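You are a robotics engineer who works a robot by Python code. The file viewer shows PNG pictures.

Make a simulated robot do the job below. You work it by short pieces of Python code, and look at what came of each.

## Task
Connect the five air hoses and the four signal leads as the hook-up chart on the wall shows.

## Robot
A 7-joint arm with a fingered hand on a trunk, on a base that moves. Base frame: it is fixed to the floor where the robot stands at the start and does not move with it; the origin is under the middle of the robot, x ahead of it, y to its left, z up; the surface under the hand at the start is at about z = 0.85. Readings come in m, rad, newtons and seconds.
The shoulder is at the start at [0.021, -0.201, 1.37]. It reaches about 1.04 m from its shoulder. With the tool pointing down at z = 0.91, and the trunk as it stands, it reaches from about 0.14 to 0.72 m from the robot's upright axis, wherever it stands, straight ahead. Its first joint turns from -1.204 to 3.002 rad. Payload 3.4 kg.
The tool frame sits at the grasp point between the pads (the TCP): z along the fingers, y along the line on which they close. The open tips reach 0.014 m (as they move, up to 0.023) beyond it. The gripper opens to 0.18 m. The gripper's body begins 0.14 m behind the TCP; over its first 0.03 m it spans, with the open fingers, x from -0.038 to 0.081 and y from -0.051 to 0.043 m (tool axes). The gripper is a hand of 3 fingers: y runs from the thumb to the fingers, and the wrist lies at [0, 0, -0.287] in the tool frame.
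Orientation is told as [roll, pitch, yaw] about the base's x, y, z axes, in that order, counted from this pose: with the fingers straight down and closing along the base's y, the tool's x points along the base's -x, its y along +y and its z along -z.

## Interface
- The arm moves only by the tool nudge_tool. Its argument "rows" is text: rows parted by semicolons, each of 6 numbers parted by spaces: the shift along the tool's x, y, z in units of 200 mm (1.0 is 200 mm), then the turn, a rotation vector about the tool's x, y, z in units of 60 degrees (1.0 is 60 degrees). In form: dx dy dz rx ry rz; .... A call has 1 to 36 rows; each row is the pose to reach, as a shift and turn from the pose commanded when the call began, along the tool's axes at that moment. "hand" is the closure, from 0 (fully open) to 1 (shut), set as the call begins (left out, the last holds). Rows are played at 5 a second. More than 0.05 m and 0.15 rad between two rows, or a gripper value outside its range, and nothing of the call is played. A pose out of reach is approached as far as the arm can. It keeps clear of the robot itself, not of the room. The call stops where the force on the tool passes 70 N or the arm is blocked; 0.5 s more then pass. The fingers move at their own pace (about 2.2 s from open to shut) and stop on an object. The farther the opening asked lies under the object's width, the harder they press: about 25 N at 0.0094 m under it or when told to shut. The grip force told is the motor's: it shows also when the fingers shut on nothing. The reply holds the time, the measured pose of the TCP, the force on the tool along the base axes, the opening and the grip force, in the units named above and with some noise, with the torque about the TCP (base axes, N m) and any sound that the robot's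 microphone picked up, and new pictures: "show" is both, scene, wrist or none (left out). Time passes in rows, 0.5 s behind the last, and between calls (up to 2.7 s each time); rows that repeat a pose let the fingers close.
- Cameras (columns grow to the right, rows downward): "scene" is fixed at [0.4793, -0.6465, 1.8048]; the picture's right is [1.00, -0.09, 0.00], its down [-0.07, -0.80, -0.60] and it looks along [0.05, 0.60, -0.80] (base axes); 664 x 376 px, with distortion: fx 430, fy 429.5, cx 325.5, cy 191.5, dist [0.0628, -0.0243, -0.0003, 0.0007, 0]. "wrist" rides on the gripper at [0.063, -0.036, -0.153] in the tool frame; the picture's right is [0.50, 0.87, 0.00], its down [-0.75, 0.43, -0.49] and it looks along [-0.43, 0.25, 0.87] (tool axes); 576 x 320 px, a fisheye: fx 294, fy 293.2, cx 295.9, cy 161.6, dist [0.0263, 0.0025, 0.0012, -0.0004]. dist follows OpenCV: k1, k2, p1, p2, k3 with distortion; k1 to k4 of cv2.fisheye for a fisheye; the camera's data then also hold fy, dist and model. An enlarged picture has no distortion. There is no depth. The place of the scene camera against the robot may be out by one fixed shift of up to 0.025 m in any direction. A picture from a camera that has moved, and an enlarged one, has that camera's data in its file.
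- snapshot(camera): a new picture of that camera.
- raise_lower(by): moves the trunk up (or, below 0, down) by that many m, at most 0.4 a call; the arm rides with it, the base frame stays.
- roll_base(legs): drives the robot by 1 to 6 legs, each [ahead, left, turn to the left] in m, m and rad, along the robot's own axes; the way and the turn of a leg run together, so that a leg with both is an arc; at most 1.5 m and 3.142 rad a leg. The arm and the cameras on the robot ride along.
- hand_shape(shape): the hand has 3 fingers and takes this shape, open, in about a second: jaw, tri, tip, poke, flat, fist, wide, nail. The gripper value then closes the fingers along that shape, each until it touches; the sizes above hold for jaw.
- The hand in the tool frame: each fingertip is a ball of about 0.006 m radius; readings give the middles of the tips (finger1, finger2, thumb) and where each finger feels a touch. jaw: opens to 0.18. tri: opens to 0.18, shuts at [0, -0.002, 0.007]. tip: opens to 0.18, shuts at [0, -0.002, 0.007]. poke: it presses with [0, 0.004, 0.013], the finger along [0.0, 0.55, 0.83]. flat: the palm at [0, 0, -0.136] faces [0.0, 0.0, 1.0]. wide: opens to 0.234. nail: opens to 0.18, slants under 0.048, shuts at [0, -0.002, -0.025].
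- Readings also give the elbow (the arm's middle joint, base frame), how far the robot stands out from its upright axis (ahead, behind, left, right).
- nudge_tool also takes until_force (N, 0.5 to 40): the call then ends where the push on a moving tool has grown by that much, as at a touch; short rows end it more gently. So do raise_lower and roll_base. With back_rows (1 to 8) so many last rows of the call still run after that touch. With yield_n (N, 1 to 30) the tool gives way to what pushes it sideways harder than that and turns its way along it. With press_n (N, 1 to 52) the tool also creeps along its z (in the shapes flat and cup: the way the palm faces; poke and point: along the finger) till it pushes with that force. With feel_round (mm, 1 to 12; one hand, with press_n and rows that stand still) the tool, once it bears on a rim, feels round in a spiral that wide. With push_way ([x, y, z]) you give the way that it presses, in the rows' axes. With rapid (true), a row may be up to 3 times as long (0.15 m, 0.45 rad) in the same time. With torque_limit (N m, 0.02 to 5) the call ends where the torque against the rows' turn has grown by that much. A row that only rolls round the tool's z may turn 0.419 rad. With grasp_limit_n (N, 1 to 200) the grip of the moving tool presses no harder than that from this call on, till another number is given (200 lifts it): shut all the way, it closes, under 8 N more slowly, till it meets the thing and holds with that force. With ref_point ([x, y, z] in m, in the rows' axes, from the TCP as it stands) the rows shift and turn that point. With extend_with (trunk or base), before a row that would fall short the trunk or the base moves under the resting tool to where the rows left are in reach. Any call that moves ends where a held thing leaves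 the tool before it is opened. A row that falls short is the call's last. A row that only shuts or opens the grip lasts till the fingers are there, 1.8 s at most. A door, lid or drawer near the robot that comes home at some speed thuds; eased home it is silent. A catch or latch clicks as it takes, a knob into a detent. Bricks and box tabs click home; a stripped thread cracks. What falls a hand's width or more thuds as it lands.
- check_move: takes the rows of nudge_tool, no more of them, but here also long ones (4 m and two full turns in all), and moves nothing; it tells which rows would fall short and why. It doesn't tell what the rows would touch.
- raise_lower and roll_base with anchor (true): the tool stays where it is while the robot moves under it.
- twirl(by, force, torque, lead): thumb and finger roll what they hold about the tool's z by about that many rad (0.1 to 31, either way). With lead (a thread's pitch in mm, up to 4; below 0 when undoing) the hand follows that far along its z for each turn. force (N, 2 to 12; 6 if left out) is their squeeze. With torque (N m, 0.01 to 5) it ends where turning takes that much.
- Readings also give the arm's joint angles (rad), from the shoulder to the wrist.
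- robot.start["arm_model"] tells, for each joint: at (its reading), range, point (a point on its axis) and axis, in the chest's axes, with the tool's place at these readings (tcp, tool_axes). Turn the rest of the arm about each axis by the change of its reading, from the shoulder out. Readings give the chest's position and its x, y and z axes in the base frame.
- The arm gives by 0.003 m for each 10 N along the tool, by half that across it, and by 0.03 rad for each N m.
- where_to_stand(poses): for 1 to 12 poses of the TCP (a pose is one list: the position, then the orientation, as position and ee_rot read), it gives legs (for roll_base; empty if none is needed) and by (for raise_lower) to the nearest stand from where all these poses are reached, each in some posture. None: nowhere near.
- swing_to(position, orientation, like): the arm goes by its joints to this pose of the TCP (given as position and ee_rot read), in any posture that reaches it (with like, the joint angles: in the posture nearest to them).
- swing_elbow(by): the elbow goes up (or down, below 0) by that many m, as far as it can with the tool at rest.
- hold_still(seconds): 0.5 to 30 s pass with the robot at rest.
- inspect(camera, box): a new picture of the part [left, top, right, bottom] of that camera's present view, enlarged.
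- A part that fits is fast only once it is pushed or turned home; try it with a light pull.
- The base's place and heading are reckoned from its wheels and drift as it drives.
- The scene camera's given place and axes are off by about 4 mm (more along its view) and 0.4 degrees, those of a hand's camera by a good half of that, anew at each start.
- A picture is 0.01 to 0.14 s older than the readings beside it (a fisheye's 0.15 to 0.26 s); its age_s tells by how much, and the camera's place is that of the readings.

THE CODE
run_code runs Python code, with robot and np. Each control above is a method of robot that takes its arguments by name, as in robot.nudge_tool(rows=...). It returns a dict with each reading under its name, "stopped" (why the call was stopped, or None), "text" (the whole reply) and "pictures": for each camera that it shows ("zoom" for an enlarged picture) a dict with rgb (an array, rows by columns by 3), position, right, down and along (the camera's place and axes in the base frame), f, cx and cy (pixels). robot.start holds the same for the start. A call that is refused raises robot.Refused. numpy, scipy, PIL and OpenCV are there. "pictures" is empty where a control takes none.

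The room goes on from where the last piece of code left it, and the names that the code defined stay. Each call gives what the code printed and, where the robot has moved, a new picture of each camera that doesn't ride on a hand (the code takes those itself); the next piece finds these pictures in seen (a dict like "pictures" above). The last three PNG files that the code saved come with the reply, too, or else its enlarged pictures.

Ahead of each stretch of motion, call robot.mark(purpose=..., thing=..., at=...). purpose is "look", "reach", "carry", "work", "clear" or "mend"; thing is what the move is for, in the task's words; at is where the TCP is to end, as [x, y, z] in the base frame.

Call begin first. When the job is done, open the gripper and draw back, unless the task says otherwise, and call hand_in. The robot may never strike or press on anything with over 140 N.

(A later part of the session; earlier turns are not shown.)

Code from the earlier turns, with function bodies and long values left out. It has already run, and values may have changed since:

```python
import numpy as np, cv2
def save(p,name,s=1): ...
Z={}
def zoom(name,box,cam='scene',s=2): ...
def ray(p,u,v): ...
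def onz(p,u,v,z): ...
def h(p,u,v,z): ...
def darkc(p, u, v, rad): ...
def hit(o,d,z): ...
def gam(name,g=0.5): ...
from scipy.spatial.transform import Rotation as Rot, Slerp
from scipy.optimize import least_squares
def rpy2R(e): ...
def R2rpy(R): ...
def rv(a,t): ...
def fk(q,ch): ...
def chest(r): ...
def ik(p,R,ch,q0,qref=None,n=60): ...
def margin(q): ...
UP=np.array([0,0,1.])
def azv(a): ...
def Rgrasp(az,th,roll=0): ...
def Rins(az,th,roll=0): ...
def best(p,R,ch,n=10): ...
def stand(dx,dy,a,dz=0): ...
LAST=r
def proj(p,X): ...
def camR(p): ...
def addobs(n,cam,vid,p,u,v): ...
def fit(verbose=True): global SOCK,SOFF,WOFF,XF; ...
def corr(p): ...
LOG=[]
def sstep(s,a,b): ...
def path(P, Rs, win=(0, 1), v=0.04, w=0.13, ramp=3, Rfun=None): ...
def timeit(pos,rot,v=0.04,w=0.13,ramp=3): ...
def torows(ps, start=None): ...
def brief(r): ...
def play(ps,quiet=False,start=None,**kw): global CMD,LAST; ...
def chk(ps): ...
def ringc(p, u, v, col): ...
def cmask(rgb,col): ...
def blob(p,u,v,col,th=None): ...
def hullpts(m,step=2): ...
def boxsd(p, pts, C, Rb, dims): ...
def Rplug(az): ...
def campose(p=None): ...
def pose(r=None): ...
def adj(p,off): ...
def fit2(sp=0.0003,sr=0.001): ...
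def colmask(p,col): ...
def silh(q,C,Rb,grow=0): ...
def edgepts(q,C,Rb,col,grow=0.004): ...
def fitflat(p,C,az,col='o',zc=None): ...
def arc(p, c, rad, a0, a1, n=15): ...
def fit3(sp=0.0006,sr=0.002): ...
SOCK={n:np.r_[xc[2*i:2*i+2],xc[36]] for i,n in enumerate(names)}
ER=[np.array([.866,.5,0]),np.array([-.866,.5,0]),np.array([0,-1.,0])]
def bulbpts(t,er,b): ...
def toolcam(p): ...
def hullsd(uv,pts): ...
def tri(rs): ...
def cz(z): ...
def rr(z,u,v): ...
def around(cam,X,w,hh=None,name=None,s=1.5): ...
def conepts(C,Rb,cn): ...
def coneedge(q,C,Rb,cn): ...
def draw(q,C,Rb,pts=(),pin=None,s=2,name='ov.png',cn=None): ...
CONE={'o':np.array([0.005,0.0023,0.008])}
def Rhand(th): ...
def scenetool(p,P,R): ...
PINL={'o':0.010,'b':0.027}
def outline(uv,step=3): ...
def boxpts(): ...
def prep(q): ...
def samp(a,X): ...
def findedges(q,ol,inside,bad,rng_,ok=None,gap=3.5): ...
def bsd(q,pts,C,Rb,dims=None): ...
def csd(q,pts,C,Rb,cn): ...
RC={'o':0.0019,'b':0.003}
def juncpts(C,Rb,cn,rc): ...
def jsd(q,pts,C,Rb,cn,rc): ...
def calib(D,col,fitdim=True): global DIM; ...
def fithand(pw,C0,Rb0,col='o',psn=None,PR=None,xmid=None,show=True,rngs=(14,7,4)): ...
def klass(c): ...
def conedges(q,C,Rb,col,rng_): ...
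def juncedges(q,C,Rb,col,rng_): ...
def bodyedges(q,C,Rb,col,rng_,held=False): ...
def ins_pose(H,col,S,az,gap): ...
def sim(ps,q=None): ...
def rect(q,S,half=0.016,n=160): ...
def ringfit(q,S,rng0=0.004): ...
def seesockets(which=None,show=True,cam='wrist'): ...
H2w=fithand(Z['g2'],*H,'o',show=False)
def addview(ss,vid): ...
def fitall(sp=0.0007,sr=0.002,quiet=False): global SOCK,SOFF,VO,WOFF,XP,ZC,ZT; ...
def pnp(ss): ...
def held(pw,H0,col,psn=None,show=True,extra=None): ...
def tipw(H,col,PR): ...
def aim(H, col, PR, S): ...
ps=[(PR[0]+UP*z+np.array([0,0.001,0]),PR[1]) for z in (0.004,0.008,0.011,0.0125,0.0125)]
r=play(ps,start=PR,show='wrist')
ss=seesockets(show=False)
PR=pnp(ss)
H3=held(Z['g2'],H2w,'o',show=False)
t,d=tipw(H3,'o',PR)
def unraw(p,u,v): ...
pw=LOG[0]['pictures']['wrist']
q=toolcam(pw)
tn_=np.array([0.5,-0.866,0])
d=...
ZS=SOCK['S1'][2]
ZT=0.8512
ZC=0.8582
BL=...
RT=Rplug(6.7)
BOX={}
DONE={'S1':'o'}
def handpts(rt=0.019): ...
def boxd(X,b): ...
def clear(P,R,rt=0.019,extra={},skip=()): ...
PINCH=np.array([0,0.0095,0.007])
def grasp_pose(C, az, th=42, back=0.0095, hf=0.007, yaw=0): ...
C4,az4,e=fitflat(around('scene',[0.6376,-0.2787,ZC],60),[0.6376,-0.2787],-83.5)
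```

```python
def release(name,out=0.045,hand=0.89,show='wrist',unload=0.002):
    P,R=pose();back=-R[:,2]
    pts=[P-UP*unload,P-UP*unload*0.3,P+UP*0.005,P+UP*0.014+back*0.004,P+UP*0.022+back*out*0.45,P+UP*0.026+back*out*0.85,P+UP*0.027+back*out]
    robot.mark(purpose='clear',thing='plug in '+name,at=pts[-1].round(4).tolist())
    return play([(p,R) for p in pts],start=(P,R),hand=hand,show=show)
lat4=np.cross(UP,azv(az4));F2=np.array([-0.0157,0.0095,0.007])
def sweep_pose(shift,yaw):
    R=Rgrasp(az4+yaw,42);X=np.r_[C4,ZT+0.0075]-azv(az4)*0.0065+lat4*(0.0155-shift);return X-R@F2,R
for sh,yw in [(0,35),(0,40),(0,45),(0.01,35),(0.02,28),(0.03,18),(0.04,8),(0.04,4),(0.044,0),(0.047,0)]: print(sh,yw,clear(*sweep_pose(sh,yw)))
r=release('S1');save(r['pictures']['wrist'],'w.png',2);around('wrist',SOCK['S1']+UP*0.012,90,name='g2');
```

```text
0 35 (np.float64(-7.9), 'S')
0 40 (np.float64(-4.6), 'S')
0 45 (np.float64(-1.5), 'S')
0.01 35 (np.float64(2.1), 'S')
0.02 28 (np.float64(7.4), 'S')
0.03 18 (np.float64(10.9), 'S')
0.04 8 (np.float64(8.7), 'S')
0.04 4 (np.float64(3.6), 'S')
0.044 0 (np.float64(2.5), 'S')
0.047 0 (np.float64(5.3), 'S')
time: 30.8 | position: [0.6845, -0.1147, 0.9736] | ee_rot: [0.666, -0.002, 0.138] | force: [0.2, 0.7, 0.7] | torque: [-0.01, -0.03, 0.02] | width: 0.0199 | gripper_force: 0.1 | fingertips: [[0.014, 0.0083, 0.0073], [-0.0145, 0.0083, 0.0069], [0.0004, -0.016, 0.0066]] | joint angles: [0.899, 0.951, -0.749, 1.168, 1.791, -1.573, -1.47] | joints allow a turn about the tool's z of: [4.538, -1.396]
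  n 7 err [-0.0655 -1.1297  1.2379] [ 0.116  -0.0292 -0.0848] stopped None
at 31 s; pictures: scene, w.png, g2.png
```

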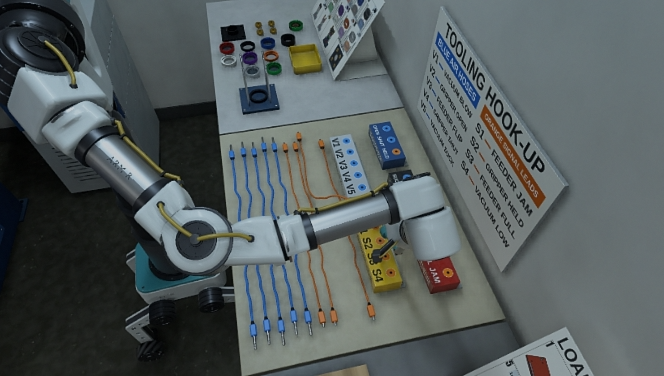

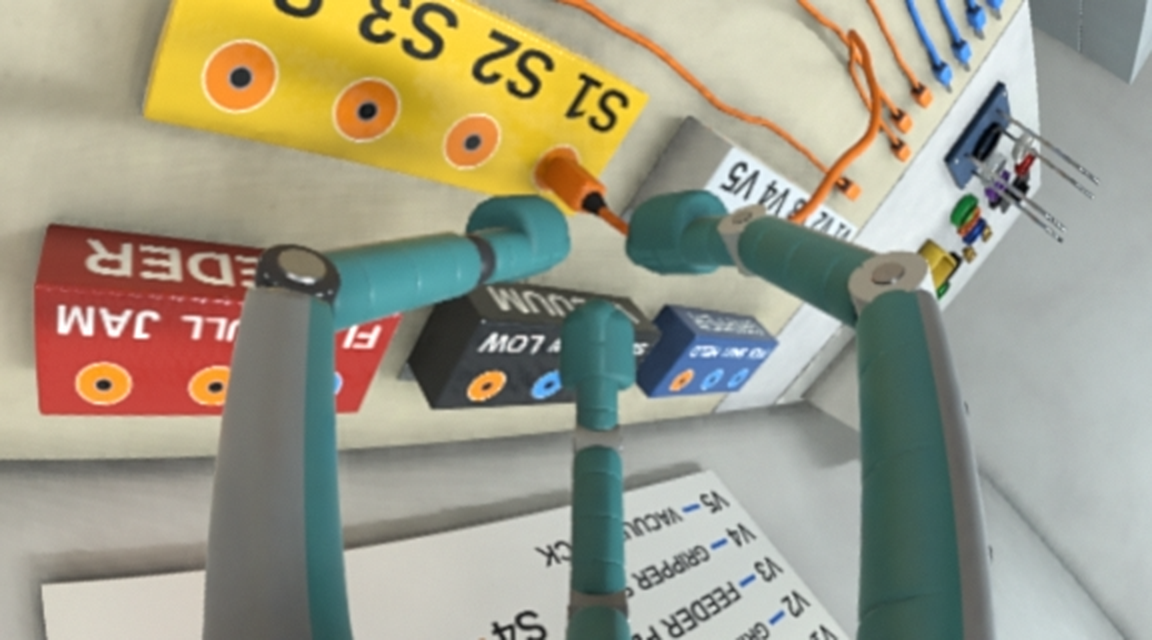

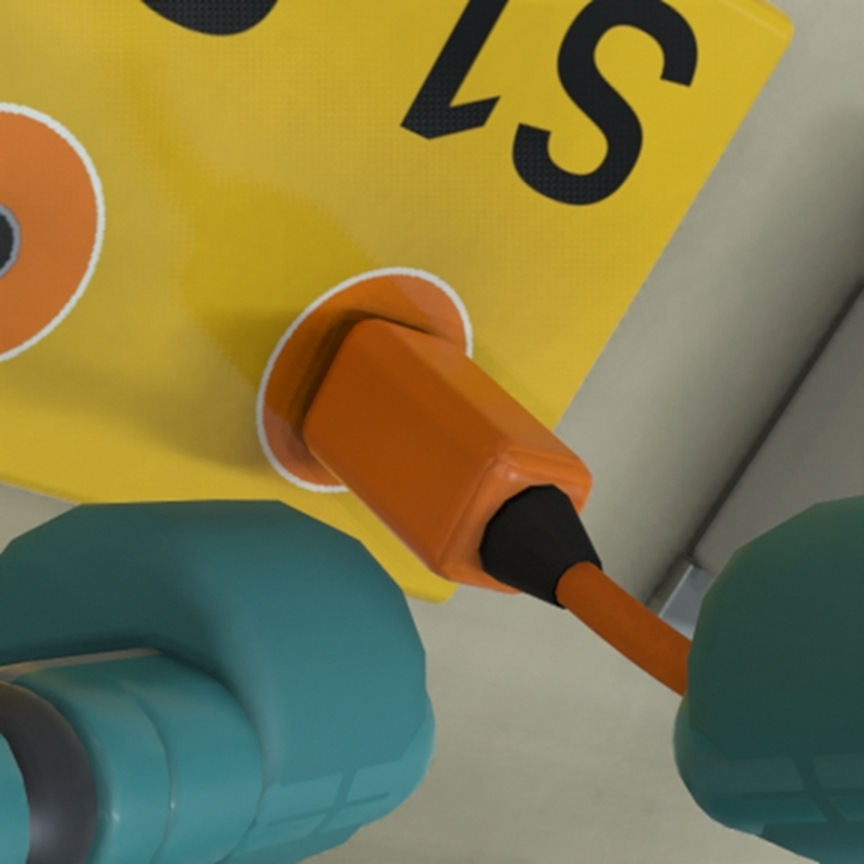

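```python
def seated(p,n,col,q=None,show=False):
    q=q or corr(p);best=None
    for a0 in (7,22,37,52,67,82):
        C=SOCK[n]+UP*0.013;a=azv(a0);Rb=np.c_[-UP,np.cross(-a,-UP),-a]
        for rg in (8,4):
            bp=bodyedges(q,C,Rb,col,rg);cp=conedges(q,C,Rb,col,rg);jp=juncedges(q,C,Rb,col,rg)
            if len(bp)+len(cp)<12: break
            def res(x):
                R_=rv(UP,x[3]*30)@Rb;C_=SOCK[n]+x[:3]
                return np.r_[bsd(q,bp,C_,R_),csd(q,cp,C_,R_,CONE[col]),jsd(q,jp,C_,R_,CONE[col],RC[col]),x[:2]/0.0001]
            s=least_squares(res,np.r_[C-SOCK[n],0],x_scale=0.001,loss='soft_l1');C=SOCK[n]+s.x[:3];Rb=rv(UP,s.x[3]*30)@Rb
        else:
            sc=(np.abs(s.fun)<1).sum()
            if best is None or sc>best[0]: best=(sc,C,Rb)
    if best is None: print(n,'not seen');return
    print(n,'gap under plug mm',round((best[1][2]-SOCK[n][2]-0.013)*1000,1),'xy',((best[1]-SOCK[n])[:2]*1000).round(1),'edge pts',best[0])
ss=seesockets(show=False);addview(ss,'v7');PR=pnp(ss)
def wcam(p,PR):
    q=toolcam(p);q['position']=PR[0]+PR[1]@q['position']
    for k in('right','down','along'): q[k]=PR[1]@q[k]
    return q
seated(Z['g2'],'S1','o',wcam(Z['g2'],PR))
def sweep_pose(shift,yaw,F2):
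    R=Rgrasp(az4+yaw,42);X=np.r_[C4,ZT+0.0078]-azv(az4)*0.003+lat4*(0.016-shift);return X-R@F2,R
G,RG=sweep_pose(0,50,np.array([-0.0193,0.0112,0.007]));print(G,clear(G,RG,0.0223))
p0,Ra=pose();ps=path([p0,p0+[-0.01,-0.1,0.03],G+[0,-0.003,0.13],G+[0,0,0.06],G],[Ra,RG],win=(0,0.8),v=0.035,w=0.12,ramp=4)
print([clear(*x,0.0223) for x in ps]);chk(ps);print(sim(ps)[::4].round(2))
```

```text
pnp [ 0.  -0.2  1.  -0.6 -0.  -0.6] rms 0.47 ['BLOW', 'LOW', 'S1', 'S2', 'S3', 'S4', 'FULL', 'JAM'] dP [ 0.2  0.8 -0.6]
S1 gap under plug mm 0.8 xy [-0.8  0. ] edge pts 109
[ 0.6445 -0.291   0.872 ] (np.float64(2.4), 'S')
[(np.float64(51.1), 'plug S1'), (np.float64(62.1), 'plug S1'), (np.float64(70.1), 'S'), (np.float64(74.7), 'S'), (np.float64(77.7), 'S'), (np.float64(79.7), 'S'), (np.float64(81.2), 'S'), (np.float64(81.5), 'S'), (np.float64(78.5), 'S'), (np.float64(75.7), 'S'), (np.float64(73.6), 'S'), (np.float64(70.6), 'S'), (np.float64(65.1), 'S'), (np.float64(59.1), 'S'), (np.float64(52.4), 'S'), (np.float64(41.6), 'S'), (np.float64(18.2), 'S'), (np.float64(2.4), 'S'), (np.float64(2.4), 'S'), (np.float64(2.4), 'S')]
20 every row is in reach
fingertips at the last pose, as now bent (base frame): [[0.637, -0.303, 0.861], [0.652, -0.28, 0.861], [0.658, -0.3, 0.879]]
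[[ 0.91  0.95 -0.75  1.12  1.79 -1.59 -1.5   0.    0.34 -0.28  1.24]
 [ 0.89  1.1  -0.78  1.35  1.63 -1.55 -1.58  0.    0.31 -0.32  1.26]
 [ 0.78  1.26 -0.86  1.72  1.31 -1.38 -1.55  0.    0.26 -0.36  1.28]
 [ 0.62  1.37 -0.98  1.97  0.79 -1.21 -1.42  0.    0.22 -0.37  1.3 ]
 [ 0.41  1.35 -1.13  1.94  0.09 -1.12 -1.21  0.    0.21 -0.37  1.27]]
at 31 s; pictures: scene, 231_zoom.png, 232_zoom.png, 233_zoom.png
```

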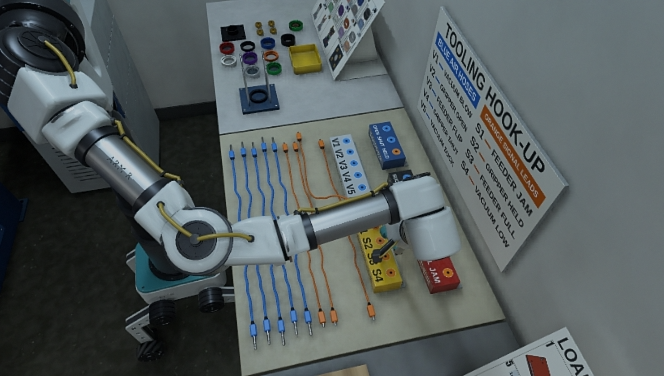

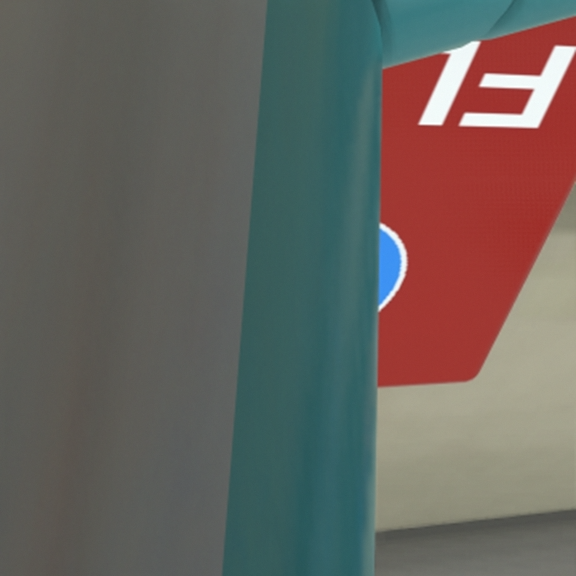

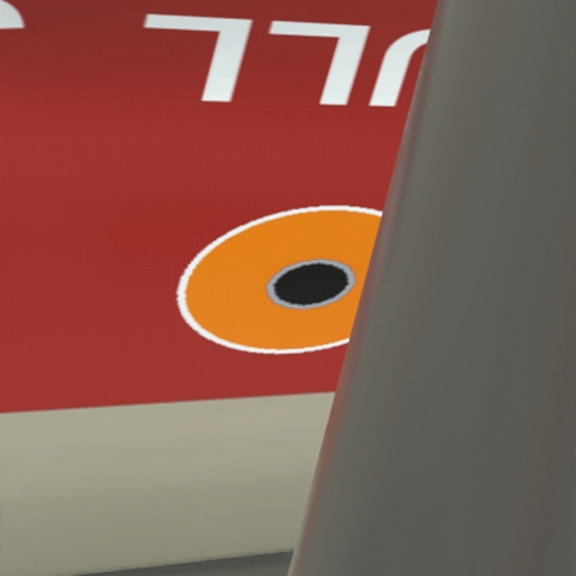

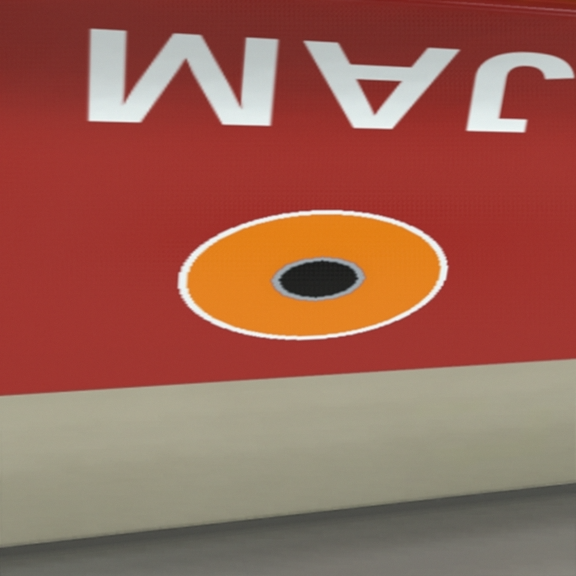

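```python
def soften(ps,fr=(0.6,0.9)):
    # split the last step so that the hand ends gently
    (a,Ra),(b,Rb)=ps[-2],ps[-1];sl=Slerp([0,1],Rot.from_matrix([Ra,Rb]))
    return ps[:-1]+[(a+(b-a)*f,sl(f).as_matrix()) for f in fr]+[ps[-1]]
robot.mark(purpose='reach',thing='signal lead plug',at=G.round(4).tolist())
r=play(soften(ps,(0.8,)),start=PR,hand=0.83,show='wrist')
zoom('g2',[235,85,365,215],'wrist',1.2);around('scene',pose()[0],80,name='h2',s=1.5);
def rel(C,az):
    P,R=pose();return (((P+np.array(LAST['fingertips'])@R.T)-np.r_[C[:2],ZT])@Rplug(az)*1000).round(1)
C,az,e=fitflat(Z['g2'],C4,az4);print(C,az,e,rel(C,az))
```

```text
time: 35.4 | position: [0.6436, -0.2923, 0.8713] | ee_rot: [-0.835, 0.0, 0.992] | force: [0.4, -0.3, -0.3] | torque: [0.0, -0.02, 0.03] | width: 0.0306 | gripper_force: 0.1 | fingertips: [[0.0187, 0.01, 0.0068], [-0.0195, 0.011, 0.0067], [0.0007, -0.0219, 0.0078]] | joint angles: [0.386, 1.272, -1.171, 1.841, 0.016, -1.087, -1.164] | joints allow a turn about the tool's z of: [6.283, -1.92]
  n 21 err [-0.9214 -1.2015 -0.1718] [0.0897 0.1306 0.1327] stopped None
g2 4.27 times; it has an f, cx and cy of its own 1255.4 269.0 340.8 (576, 576, 3)
[ 0.6346 -0.279 ] -81.43716158398979 1.0031248918530038 [[27.2 -6.8  8.7]
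 [-1.8 18.1  8. ]
 [28.5 21.7 31.6]]
at 35 s; pictures: scene, g2.png, h2.png
```

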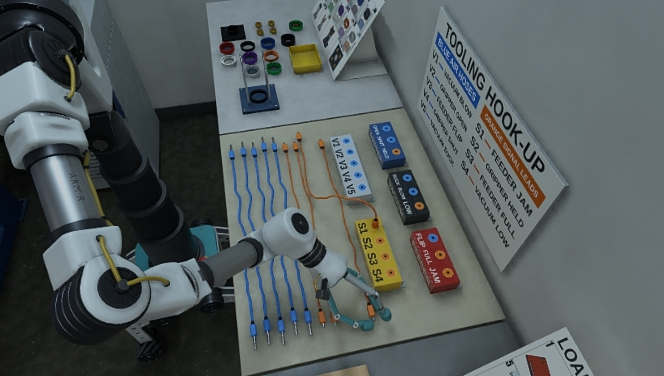

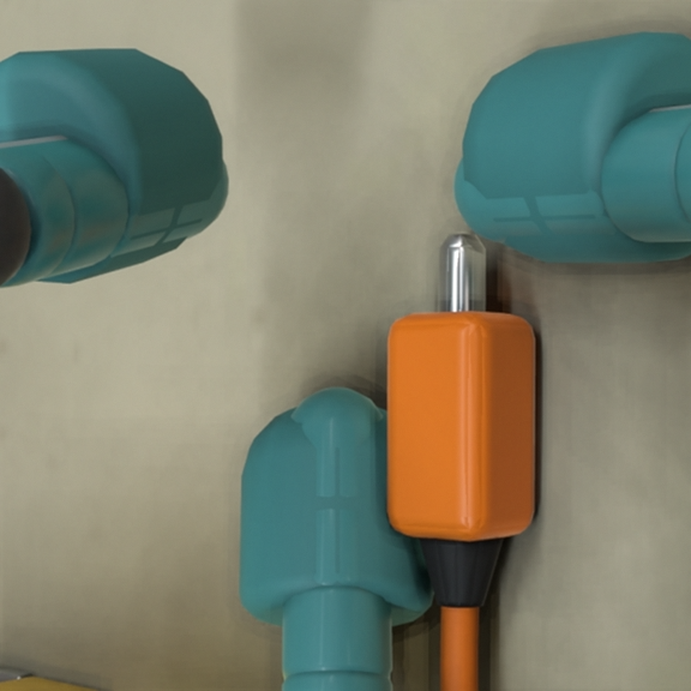

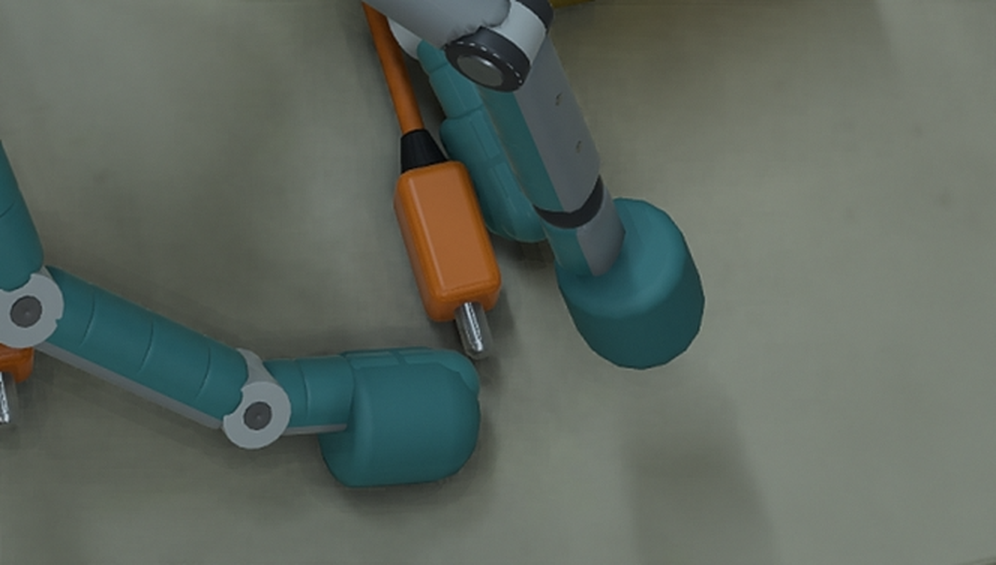

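```python
P,R=pose();F2=np.array(LAST['fingertips'][1]);X0=P+R@F2
def sw(f):
    R=Rgrasp(az4+50-42*sstep(f,0.15,1),42);X=X0-lat4*0.041*f-azv(az4)*0.004*f;X[2]=ZT+0.0078;return X-R@F2,R
fs=np.linspace(0,1,101);ps=timeit(np.array([sw(f)[0] for f in fs]),Rot.from_matrix([sw(f)[1] for f in fs]),v=0.008,w=0.11,ramp=2)
print([clear(*x,0.0223)[0] for x in ps])
robot.mark(purpose='work',thing='slide the signal lead plug clear of the sensor hub',at=ps[-1][0].round(4).tolist())
r=play(soften(ps,(0.8,)),show='wrist')
zoom('g2',[235,85,365,215],'wrist',1.2);around('scene',pose()[0],80,name='h2',s=1.5);
```

```text
[np.float64(7.1), np.float64(12.7), np.float64(14.2), np.float64(14.2), np.float64(13.8), np.float64(13.3), np.float64(12.9), np.float64(12.6), np.float64(11.0), np.float64(13.0)]
time: 37.9 | position: [0.5942, -0.2829, 0.8728] | ee_rot: [-0.837, 0.001, 0.261] | force: [0.7, 0.2, -0.3] | torque: [0.0, 0.02, 0.02] | width: 0.0307 | gripper_force: 0.1 | fingertips: [[0.0187, 0.01, 0.0068], [-0.0195, 0.011, 0.0067], [0.0007, -0.0219, 0.0078]] | joint angles: [0.494, 0.963, -1.077, 1.744, 0.276, -1.784, -0.883] | joints allow a turn about the tool's z of: [5.061, -2.443]
  n 11 err [1.371  0.2536 0.2583] [0.0961 0.0986 0.3499] stopped None
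g2 4.27 times; it has an f, cx and cy of its own 1255.4 269.0 340.8 (576, 576, 3)
at 38 s; pictures: scene, g2.png, h2.png
```

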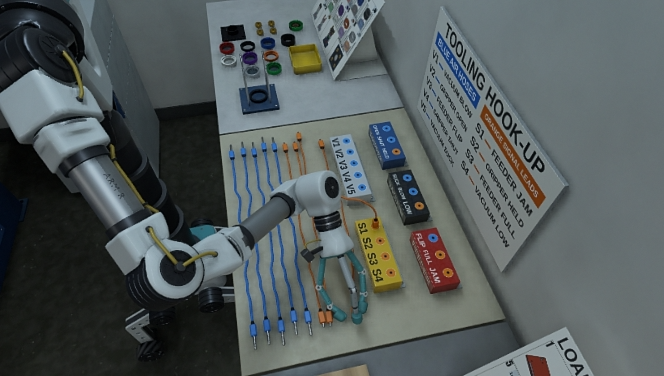

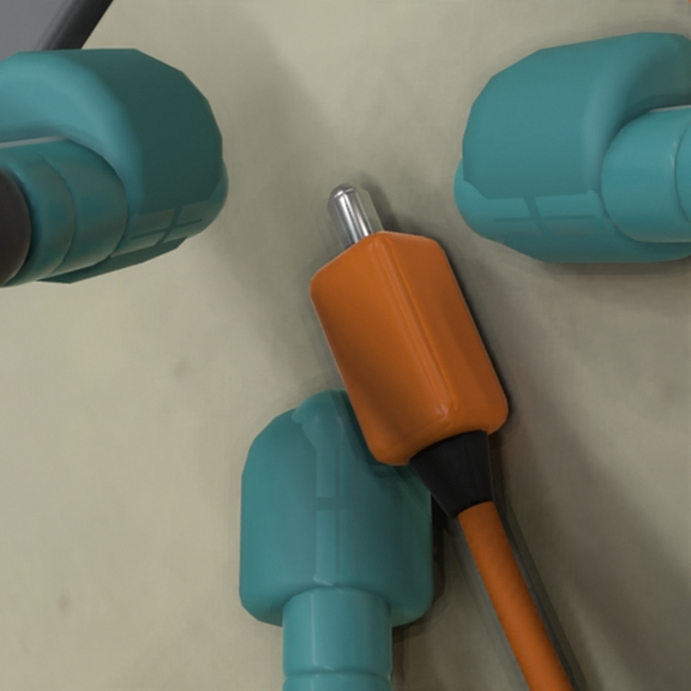

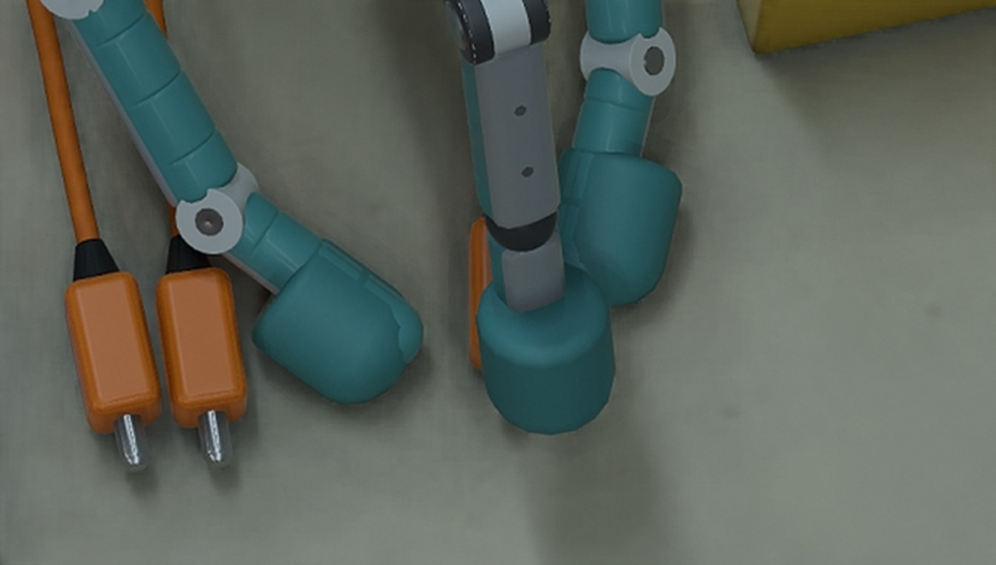

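```python
def fitflat2(p,C,az,col='o',q=None,search=True):
    q=q or corr(p);y=np.array([C[0],C[1],az/1000])
    if search:
        try: c,a,e=fitflat(p,C,az,col);y=np.r_[c,a/1000]
        except Exception as e: pass
    for rg in (8,4):
        C=np.r_[y[:2],ZC];Rb=Rplug(y[2]*1000);bp=bodyedges(q,C,Rb,col,rg);jp=juncedges(q,C,Rb,col,rg)
        s=least_squares(lambda y:np.r_[bsd(q,bp,np.r_[y[:2],ZC],Rplug(y[2]*1000)),jsd(q,jp,np.r_[y[:2],ZC],Rplug(y[2]*1000),CONE[col],RC[col]),(y[:2]-C[:2])/0.01,0*y[2]],y,x_scale=0.001,loss='soft_l1');y=s.x
    return y[:2],y[2]*1000,round(float(np.std(s.fun)),2),len(bp)
c0=onz(corr(Z['g2']),410/1.2,345/1.2,ZC);C4,az4,e,n=fitflat2(Z['g2'],c0,-95);print(C4,az4,e,n,rel(C4,az4));draw(corr(Z['g2']),np.r_[C4,ZC],Rplug(az4),(),0.009,1.2)
PL={}
for k,(u,v) in dict(O2n=(202,345),O1n=(112,350)).items():
    C,az,e,n=fitflat2(Z['h2'],onz(corr(Z['h2']),u/1.5,v/1.5,ZC),-85);PL[k]=(C,az,'o');print(k,C,az,e,n)
for i,(u,v) in enumerate([(160,487),(323,430),(495,437),(645,322),(816,328)]):
    C,az,e,n=fitflat2(Z['near'],h(corr(Z['near']),u,v,ZC),-83,'b') if 'b' in CONE else (CONE.update(b=np.array([0.0049,0.0036,0.0078])) or fitflat2(Z['near'],h(corr(Z['near']),u,v,ZC),-83,'b'));PL['B%dn'%(i+1)]=(C,az,'b');print('B',i+1,C,az,e,n)
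def plugboxes(skip=()): return {k:(np.r_[C,ZC],Rplug(az),np.array([0.013,0.007,0.007])) for k,(C,az,c) in PL.items() if k not in skip}
for yaw in (0,5,10,15):
    G,RG=grasp_pose(C4,az4,42,yaw=yaw);print(yaw,clear(G,RG),clear(G,RG,0.019,plugboxes()))
```

```text
[ 0.5976 -0.2784] -97.54728617869245 0.54 129 [[ 10.  -20.8   8.8]
 [ -5.4  14.2   8. ]
 [ 23.5   4.4  31.7]]
O2n [ 0.5401 -0.2837] -87.54397908253502 0.49 75
O1n [ 0.524 -0.283] -84.18631638476225 0.89 76
B 1 [ 0.3693 -0.2967] -83.42674627549437 0.5 54
B 2 [ 0.3994 -0.289 ] -83.29230467439761 0.67 53
B 3 [ 0.4312 -0.2935] -83.58159244694097 0.71 53
B 4 [ 0.4602 -0.2741] -83.75558292268943 0.28 51
B 5 [ 0.492  -0.2784] -84.15415876540314 0.34 53
0 (np.float64(-13.0), 'S') (np.float64(-13.0), 'S')
5 (np.float64(-11.4), 'S') (np.float64(-11.4), 'S')
10 (np.float64(-8.2), 'S') (np.float64(-8.2), 'S')
15 (np.float64(-2.6), 'S') (np.float64(-2.6), 'S')
at 38 s; pictures: ov.png
```

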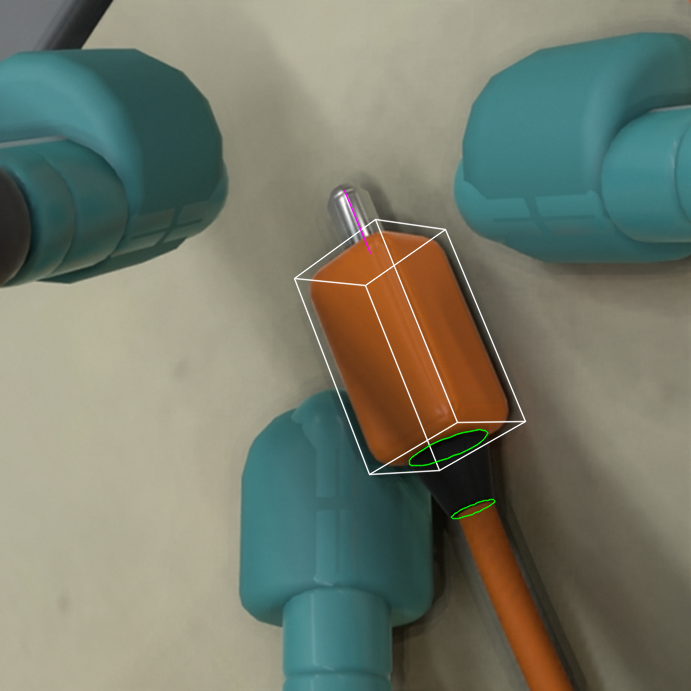

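```python
P,R=pose();F2o=np.array(LAST['fingertips'][1]);F2=np.array([-0.0157,0.0095,0.007]);X0=P+R@F2o
X1=np.r_[C4,ZT+0.0075]+Rplug(az4)@np.array([-0.0125,0.0055,0]);R1=Rgrasp(-80,42)
Xm=np.r_[C4,ZT+0.0075]+Rplug(az4)@np.array([-0.0125,0.0175,0])
ps=[(Xm-Rgrasp(-77,42)@F2,Rgrasp(-77,42))]+[(Xm+(X1-Xm)*f-R1@F2,R1) for f in (0.4,0.8,1)]
print([clear(*x,0.019,plugboxes()) for x in ps],[(x[0]-P).round(4) for x in ps])
robot.mark(purpose='reach',thing='signal lead plug',at=ps[-1][0].round(4).tolist())
r=play(ps,hand=0.865,show='wrist')
zoom('g2',[235,85,365,215],'wrist',1.2)
C4,az4,e,n=fitflat2(Z['g2'],C4+[-0.005,0],-92);print(C4,az4,e,n,rel(C4,az4))
```

```text
[(np.float64(2.1), 'S'), (np.float64(2.8), 'S'), (np.float64(7.1), 'S'), (np.float64(8.8), 'O2n')] [array([ 0.0073,  0.0093, -0.0015]), array([ 0.0024,  0.0108, -0.0015]), array([-0.0024,  0.0114, -0.0015]), array([-0.0048,  0.0117, -0.0015])]
time: 39.2 | position: [0.5887, -0.2723, 0.8706] | ee_rot: [-0.841, 0.001, 0.17] | force: [0.2, 0.0, 0.1] | torque: [0.01, 0.0, 0.01] | width: 0.0242 | gripper_force: 0.1 | fingertips: [[0.017, 0.009, 0.0074], [-0.0167, 0.0116, 0.007], [0.0006, -0.0187, 0.0064]] | joint angles: [0.511, 0.904, -1.059, 1.702, 0.297, -1.862, -0.841] | joints allow a turn about the tool's z of: [4.887, -2.443]
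  n 4 err [-0.4928 -1.2601  0.3506] [-0.0181  0.0807 -0.3013] stopped None
g2 4.27 times; it has an f, cx and cy of its own 1255.4 269.0 340.8 (576, 576, 3)
[ 0.5901 -0.2786] -94.93505011301227 0.62 154 [[ -2.8 -18.5   8. ]
 [-13.3  13.6   6.2]
 [ 10.2   1.9  29.2]]
at 40 s; pictures: scene, g2.png
```

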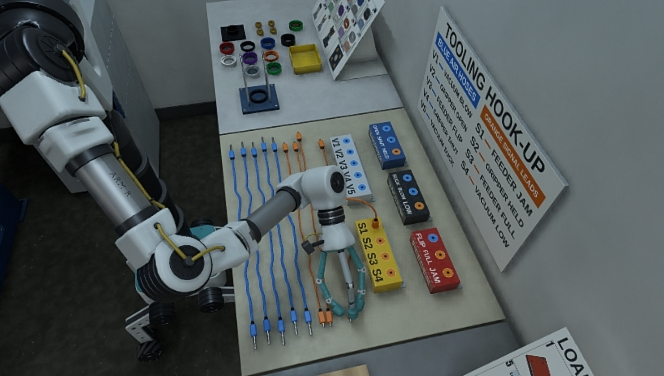

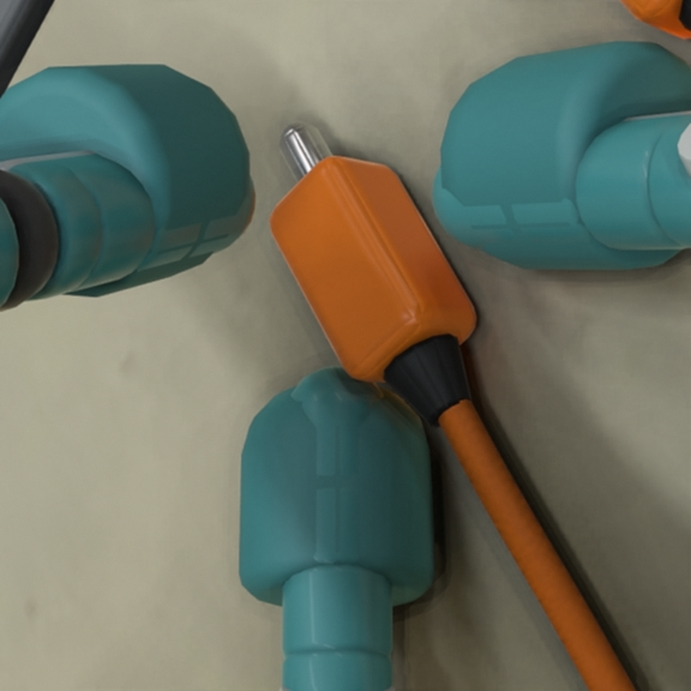

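```python
for yaw in (6,8,10,12): print(yaw,clear(*grasp_pose(C4,az4,42,back=0.009,yaw=yaw),0.019,plugboxes()))
G,RG=grasp_pose(C4,az4,42,back=0.009,hf=0.0068,yaw=10)
P,R=pose();print(G-P)
r=play([(P+(G-P)*0.7,RG),(G,RG)],quiet=True)
def grip(n=4):
    S0=pose();r=play([S0]*n,hand=1.0,grasp_limit_n=16,start=S0,show='wrist');return r
r=grip();print(rel(C4,az4));zoom('g2',[255,100,345,190],'wrist',1.2)
def inhand0(C,az):
    P,R=pose();return R.T@(np.r_[C[:2],ZC]-P),R.T@Rplug(az)
H=held(Z['g2'],inhand0(C4,az4+3),'o')
```

```text
6 (np.float64(-2.5), 'S')
8 (np.float64(-0.5), 'S')
10 (np.float64(1.7), 'S')
12 (np.float64(4.0), 'S')
[ 0.0022  0.0011 -0.001 ]
time: 42.6 | position: [0.5919, -0.2702, 0.8706] | ee_rot: [-0.842, -0.005, 0.091] | force: [0.1, -0.8, 2.5] | mean force: [-0.22, -0.11, 0.81] | torque: [-0.05, 0.01, 0.0] | width: 0.0075 | gripper_force: 15.9 | fingertips: [[0.0103, 0.0048, 0.0072], [-0.0111, 0.0047, 0.0069], [-0.0003, -0.0029, 0.0051]] | touch: [[0.0071, 0.0047, 0.0071], [-0.007, 0.0054, 0.0056], [0.0004, 0.0005, 0.009]] | joint angles: [0.532, 0.86, -1.042, 1.642, 0.316, -1.899, -0.81] | joints allow a turn about the tool's z of: [4.712, -2.443]
  n 4 err [1.0604 0.4601 1.596 ] [-0.106  -0.0337 -0.0799] stopped None
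[[-4.9 -9.4 10.4]
 [-8.8 11.7 10.8]
 [-3.2  1.6 17.6]]
g2 6.26 times; it has an f, cx and cy of its own 1841.8 261.5 395.6 (576, 576, 3)
C [ 1.3  3.3 14.2] th 41.5 yaw 7.2 roll 2.8 tip [  4.1 -11.2  30.5] sd [0.29 0.15 0.45] rms 0.93 shift [0. 0. 0.] 50 68 24 0
depth votes [ 2.4  2.9 -0.3] -> 1.1 C [ 0.9  3.6 15.2] tips [[-5.5, -9.9, 4.9], [-8.4, 11.3, 4.1], [-3.4, 1.4, 11.5]]
at 43 s; pictures: scene, g2.png, ov.png
```

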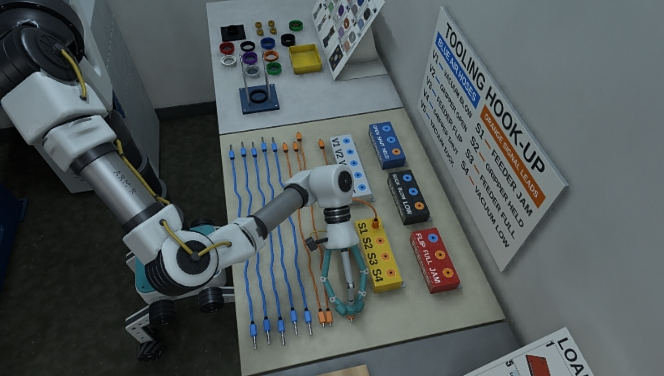

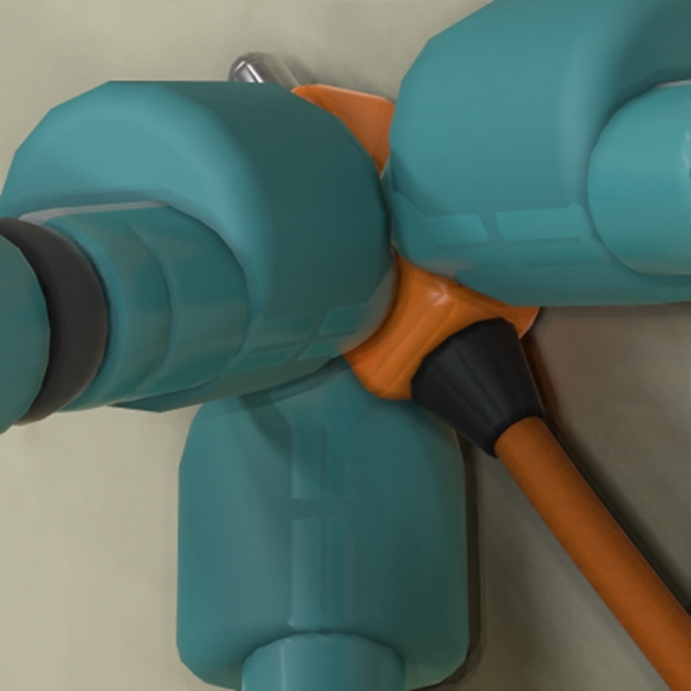

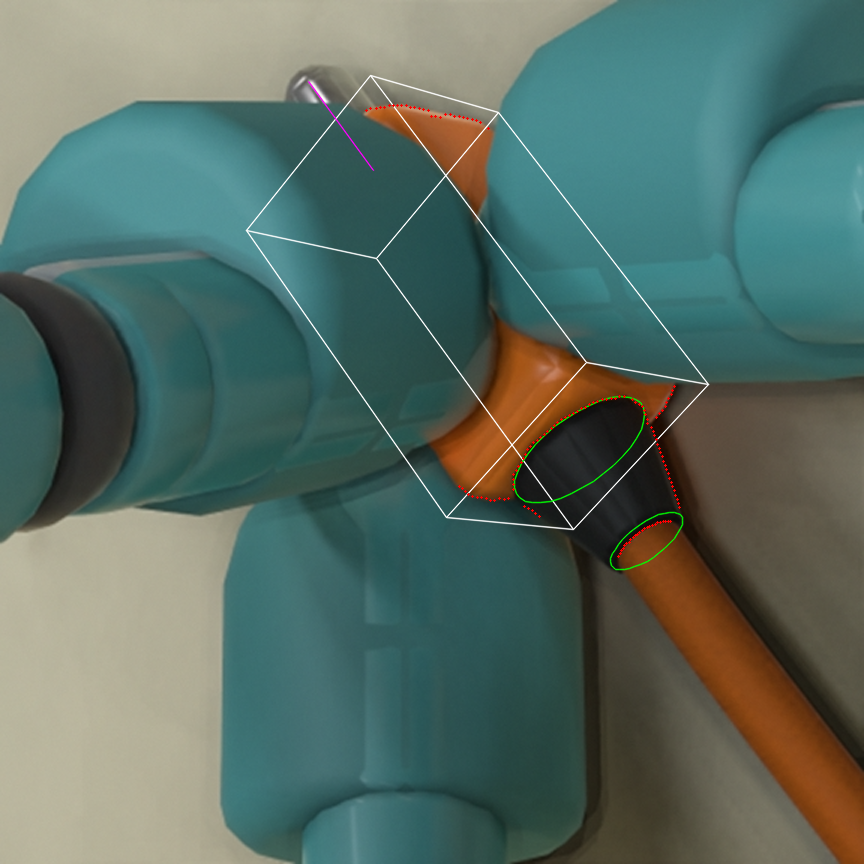

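```python
def predict(H):
    return H[0]+np.array([0,0.0018,0]),Rot.from_rotvec([-np.radians(3.0),0,0]).as_matrix()@H[1]
def carry(H,col,n,az,via=None,gap=0.013,lift=0.09,over=0.08,win=(0.08,0.92),go=True,Rs=None,thing=None):
    Pi,Ri=ins_pose(H,col,SOCK[n],az,gap);p0,Ra=pose()
    ps=path([p0,p0+UP*lift]+(via or [])+[Pi+UP*over,Pi],[Ra]+(Rs or [])+[Ri],win=win,v=0.035,w=0.125,ramp=3)
    ps=soften(ps,(0.85,));cl=[clear(*x,0.011) for x in ps];print(len(ps),'min clearance',min(cl),'end',cl[-1])
    return ps
def look_at_socket(n,H,col,show=True):
    global PR,SS
    zoom('g2',[255,100,345,190],'wrist',1.0)
    SS=seesockets(show=False);PR=pnp(SS);H=held(Z['g2'],H,col,show=show);t,d=tipw(H,col,PR);print('tip-'+n,((t-SOCK[n])*1000).round(1),'dir',d.round(3));return H
Hp=predict(H);print(np.degrees(np.arctan2(-Hp[1][1,0],Hp[1][2,0])))
ps=carry(Hp,'o','S2',97);chk(ps)
robot.mark(purpose='carry',thing='signal lead plug to S2',at=(ps[-1][0]-UP*0.022).round(4).tolist())
r=play(ps,show='wrist');save(r['pictures']['wrist'],'w.png',1.5)
H=look_at_socket('S2',Hp,'o')
```

```text
38.52052278599748
17 min clearance (np.float64(9.5), 'S') end (np.float64(24.8), 'S')
17 every row is in reach
fingertips at the last pose, as now bent (base frame): [[0.675, -0.124, 0.931], [0.695, -0.12, 0.934], [0.686, -0.129, 0.93]]
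time: 46.6 | position: [0.6845, -0.1305, 0.9344] | ee_rot: [0.67, -0.122, 0.174] | force: [-0.5, 0.2, -0.1] | torque: [0.01, 0.02, -0.01] | width: 0.0062 | gripper_force: 15.4 | fingertips: [[0.01, 0.0061, 0.0068], [-0.0099, 0.0062, 0.0071], [-0.0003, -0.0004, 0.005]] | touch: [[0.0074, 0.0055, 0.0078], [-0.0075, 0.0058, 0.0053], [0.0005, 0.003, 0.0071]] | joint angles: [0.667, 0.822, -0.339, 1.157, 1.532, -1.641, -1.63] | joints allow a turn about the tool's z of: [4.712, -1.222]
  n 17 err [-0.7142  1.54    0.9158] [-0.0794  0.1319  0.1497] stopped None
g2 6.26 times; it has an f, cx and cy of its own 1841.8 261.5 395.6 (576, 576, 3)
pnp [-0.5 -0.3  0.3  0.1  0.3 -0.4] rms 0.50 ['SUCK', 'BLOW', 'LOW', 'S2', 'S3', 'S4', 'FULL', 'JAM'] dP [ 0.2 -0.1 -0.5]
C [ 2.1  3.6 12.3] th 40.7 yaw 5.6 roll 20.2 tip [  4.3 -10.7  28.9] sd [0.26 0.15 0.63] rms 0.70 shift [0. 0. 0.] 23 90 25 0
depth votes [ 2.4 20.4  4.3] -> 4.2 C [ 0.7  4.8 16. ] tips [[-6.9, -7.7, 8.2], [-8.7, 10.8, 1.1], [-5.0, 4.3, 10.3]]
tip-S2 [ 0.5  0.8 12.4] dir [ 0.031 -0.034 -0.999]
at 47 s; pictures: scene, w.png, g2.png, ov.png
```

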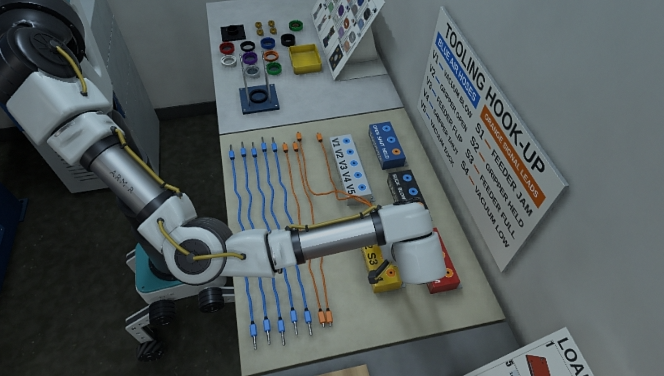

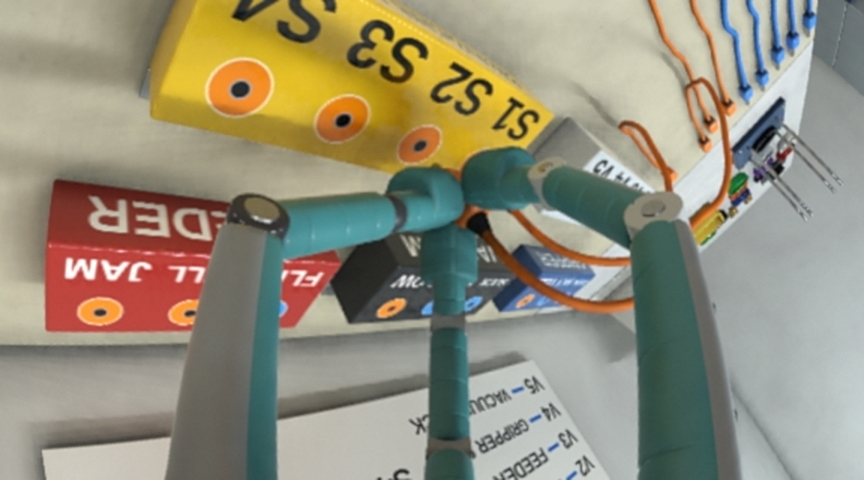

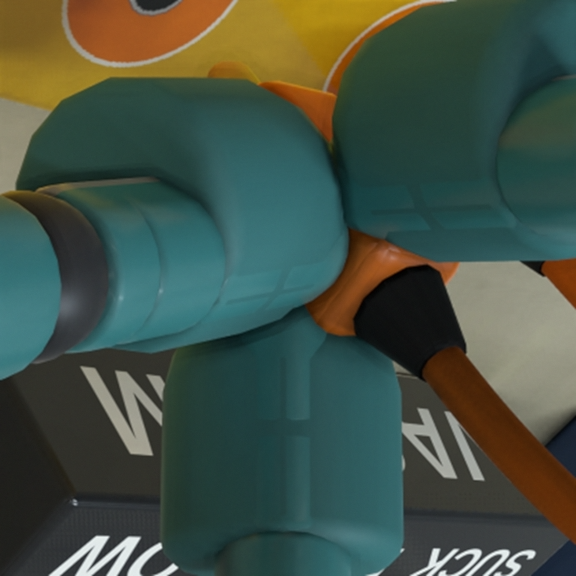

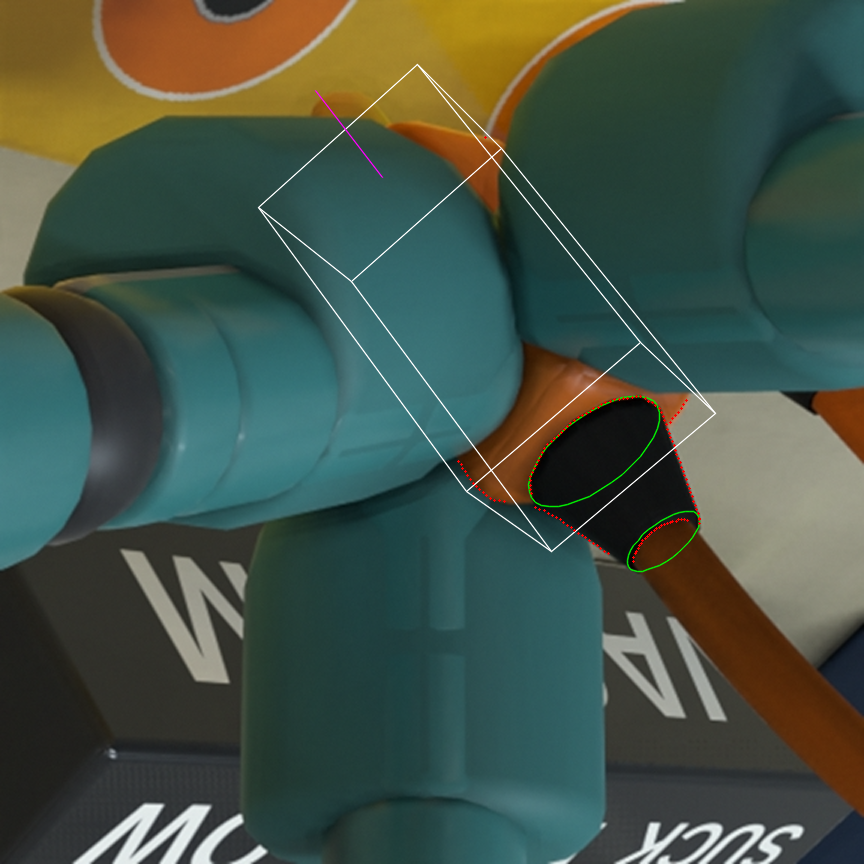

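```python
def bodyedges(q,C,Rb,col,rng_,held=False):
    B=boxpts();ol=outline(proj(q,C+B@Rb.T))
    cm=cv2.convexHull(proj(q,conepts(C,Rb,CONE[col])).astype(np.float32))
    ol=[o for o in ol if cv2.pointPolygonTest(cm,(float(o[0][0]),float(o[0][1])),True)<-3]
    def ok(i,j,f,kb):
        X=B[i]*(1-f)+B[j]*f
        return kb!='t' or (held and X[0]<-0.0118 and X[1]>0)
    return findedges(q,ol,col,'',rng_,ok)
def klass(c):
    R_,G,B=c;mx,mn=max(c),min(c);S=R_+G+B+1
    if (R_-B)/S>0.17 and R_>1.45*G and mx>45 and R_-B>30: return 'o'
    if (B-R_)/S>0.17 and B>1.22*G and mx>55 and B-R_>35: return 'b'
    if (G-R_)/S>0.075 and (B-R_)/S>0.03 and G-R_>13: return 't'
    if mx<85 and mx-mn<26: return 'k'
    return 'g'
def fithand(pw,C0,Rb0,col='o',psn=None,PR=None,xmid=None,show=True,rngs=(16,8,4)):
    qw=toolcam(pw);qs=scenetool(psn,*PR) if psn is not None else None;C,Rb=C0.copy(),Rb0.copy();sh=np.zeros(3)
    for rg in rngs:
        bp=bodyedges(qw,C,Rb,col,rg,True);cp=conedges(qw,C,Rb,col,rg);jp=juncedges(qw,C,Rb,col,rg);sp=bodyedges(qs,C+sh,Rb,col,rg) if qs is not None else np.zeros((0,2))
        def res(x):
            R_=Rot.from_rotvec(x[3:6]*30).as_matrix()@Rb;dr=Rot.from_matrix(Rb0.T@R_).as_rotvec()
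            out=[bsd(qw,bp,x[:3],R_)/1.5,csd(qw,cp,x[:3],R_,CONE[col])/1.5,jsd(qw,jp,x[:3],R_,CONE[col],RC[col])/1.5,x[6:]/0.0006,(x[:3]-C0)/0.01,dr[1:]/0.2,np.full(9,dr[0]/0.09)]
            if len(sp): out.append(bsd(qs,sp,x[:3]+x[6:],R_)/1.5)
            return np.concatenate(out)
        s=least_squares(res,np.r_[C,0,0,0,sh],x_scale=0.001,loss='soft_l1');C=s.x[:3];sh=s.x[6:];Rb=Rot.from_rotvec(s.x[3:6]*30).as_matrix()@Rb
    K=Rb[:,0]*(0.013+PINL[col])
    print('C',(C*1000).round(1),'th %.1f yaw %.1f roll %.1f'%(np.degrees(np.arctan2(-Rb[1,0],Rb[2,0])),np.degrees(np.arcsin(Rb[0,0])),np.degrees(np.arcsin(Rb[0,2]))),'tip',((C+K)*1000).round(1),'rms %.2f'%np.std(s.fun),len(bp),len(cp),len(jp),len(sp))
    if show:
        draw(qw,C,Rb,(bp,cp,jp),PINL[col],1.2,'ov.png',CONE[col])
        if qs is not None: draw(qs,C+sh,Rb,(sp,),PINL[col],1.5,'ov2.png',CONE[col])
    return C,Rb
H=held(Z['g2'],Hp,'o');t,d=tipw(H,'o',PR);print((t-SOCK['S2'])*1000,d)
```

```text
C [ 1.5  4.2 12.7] th 38.2 yaw 3.5 roll -2.2 tip [ 2.8 -9.4 30. ] rms 0.52 30 89 25 0
depth votes [2.4 2.4 2.5] -> 2.4 C [ 0.6  4.9 14.9] tips [[-6.5, -10.0, 3.7], [-7.5, 9.9, 4.2], [-4.5, 0.2, 10.3]]
[ 1.1598  1.287  13.3683] [ 0.0599  0.0153 -0.9981]
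at 47 s; pictures: ov.png
```

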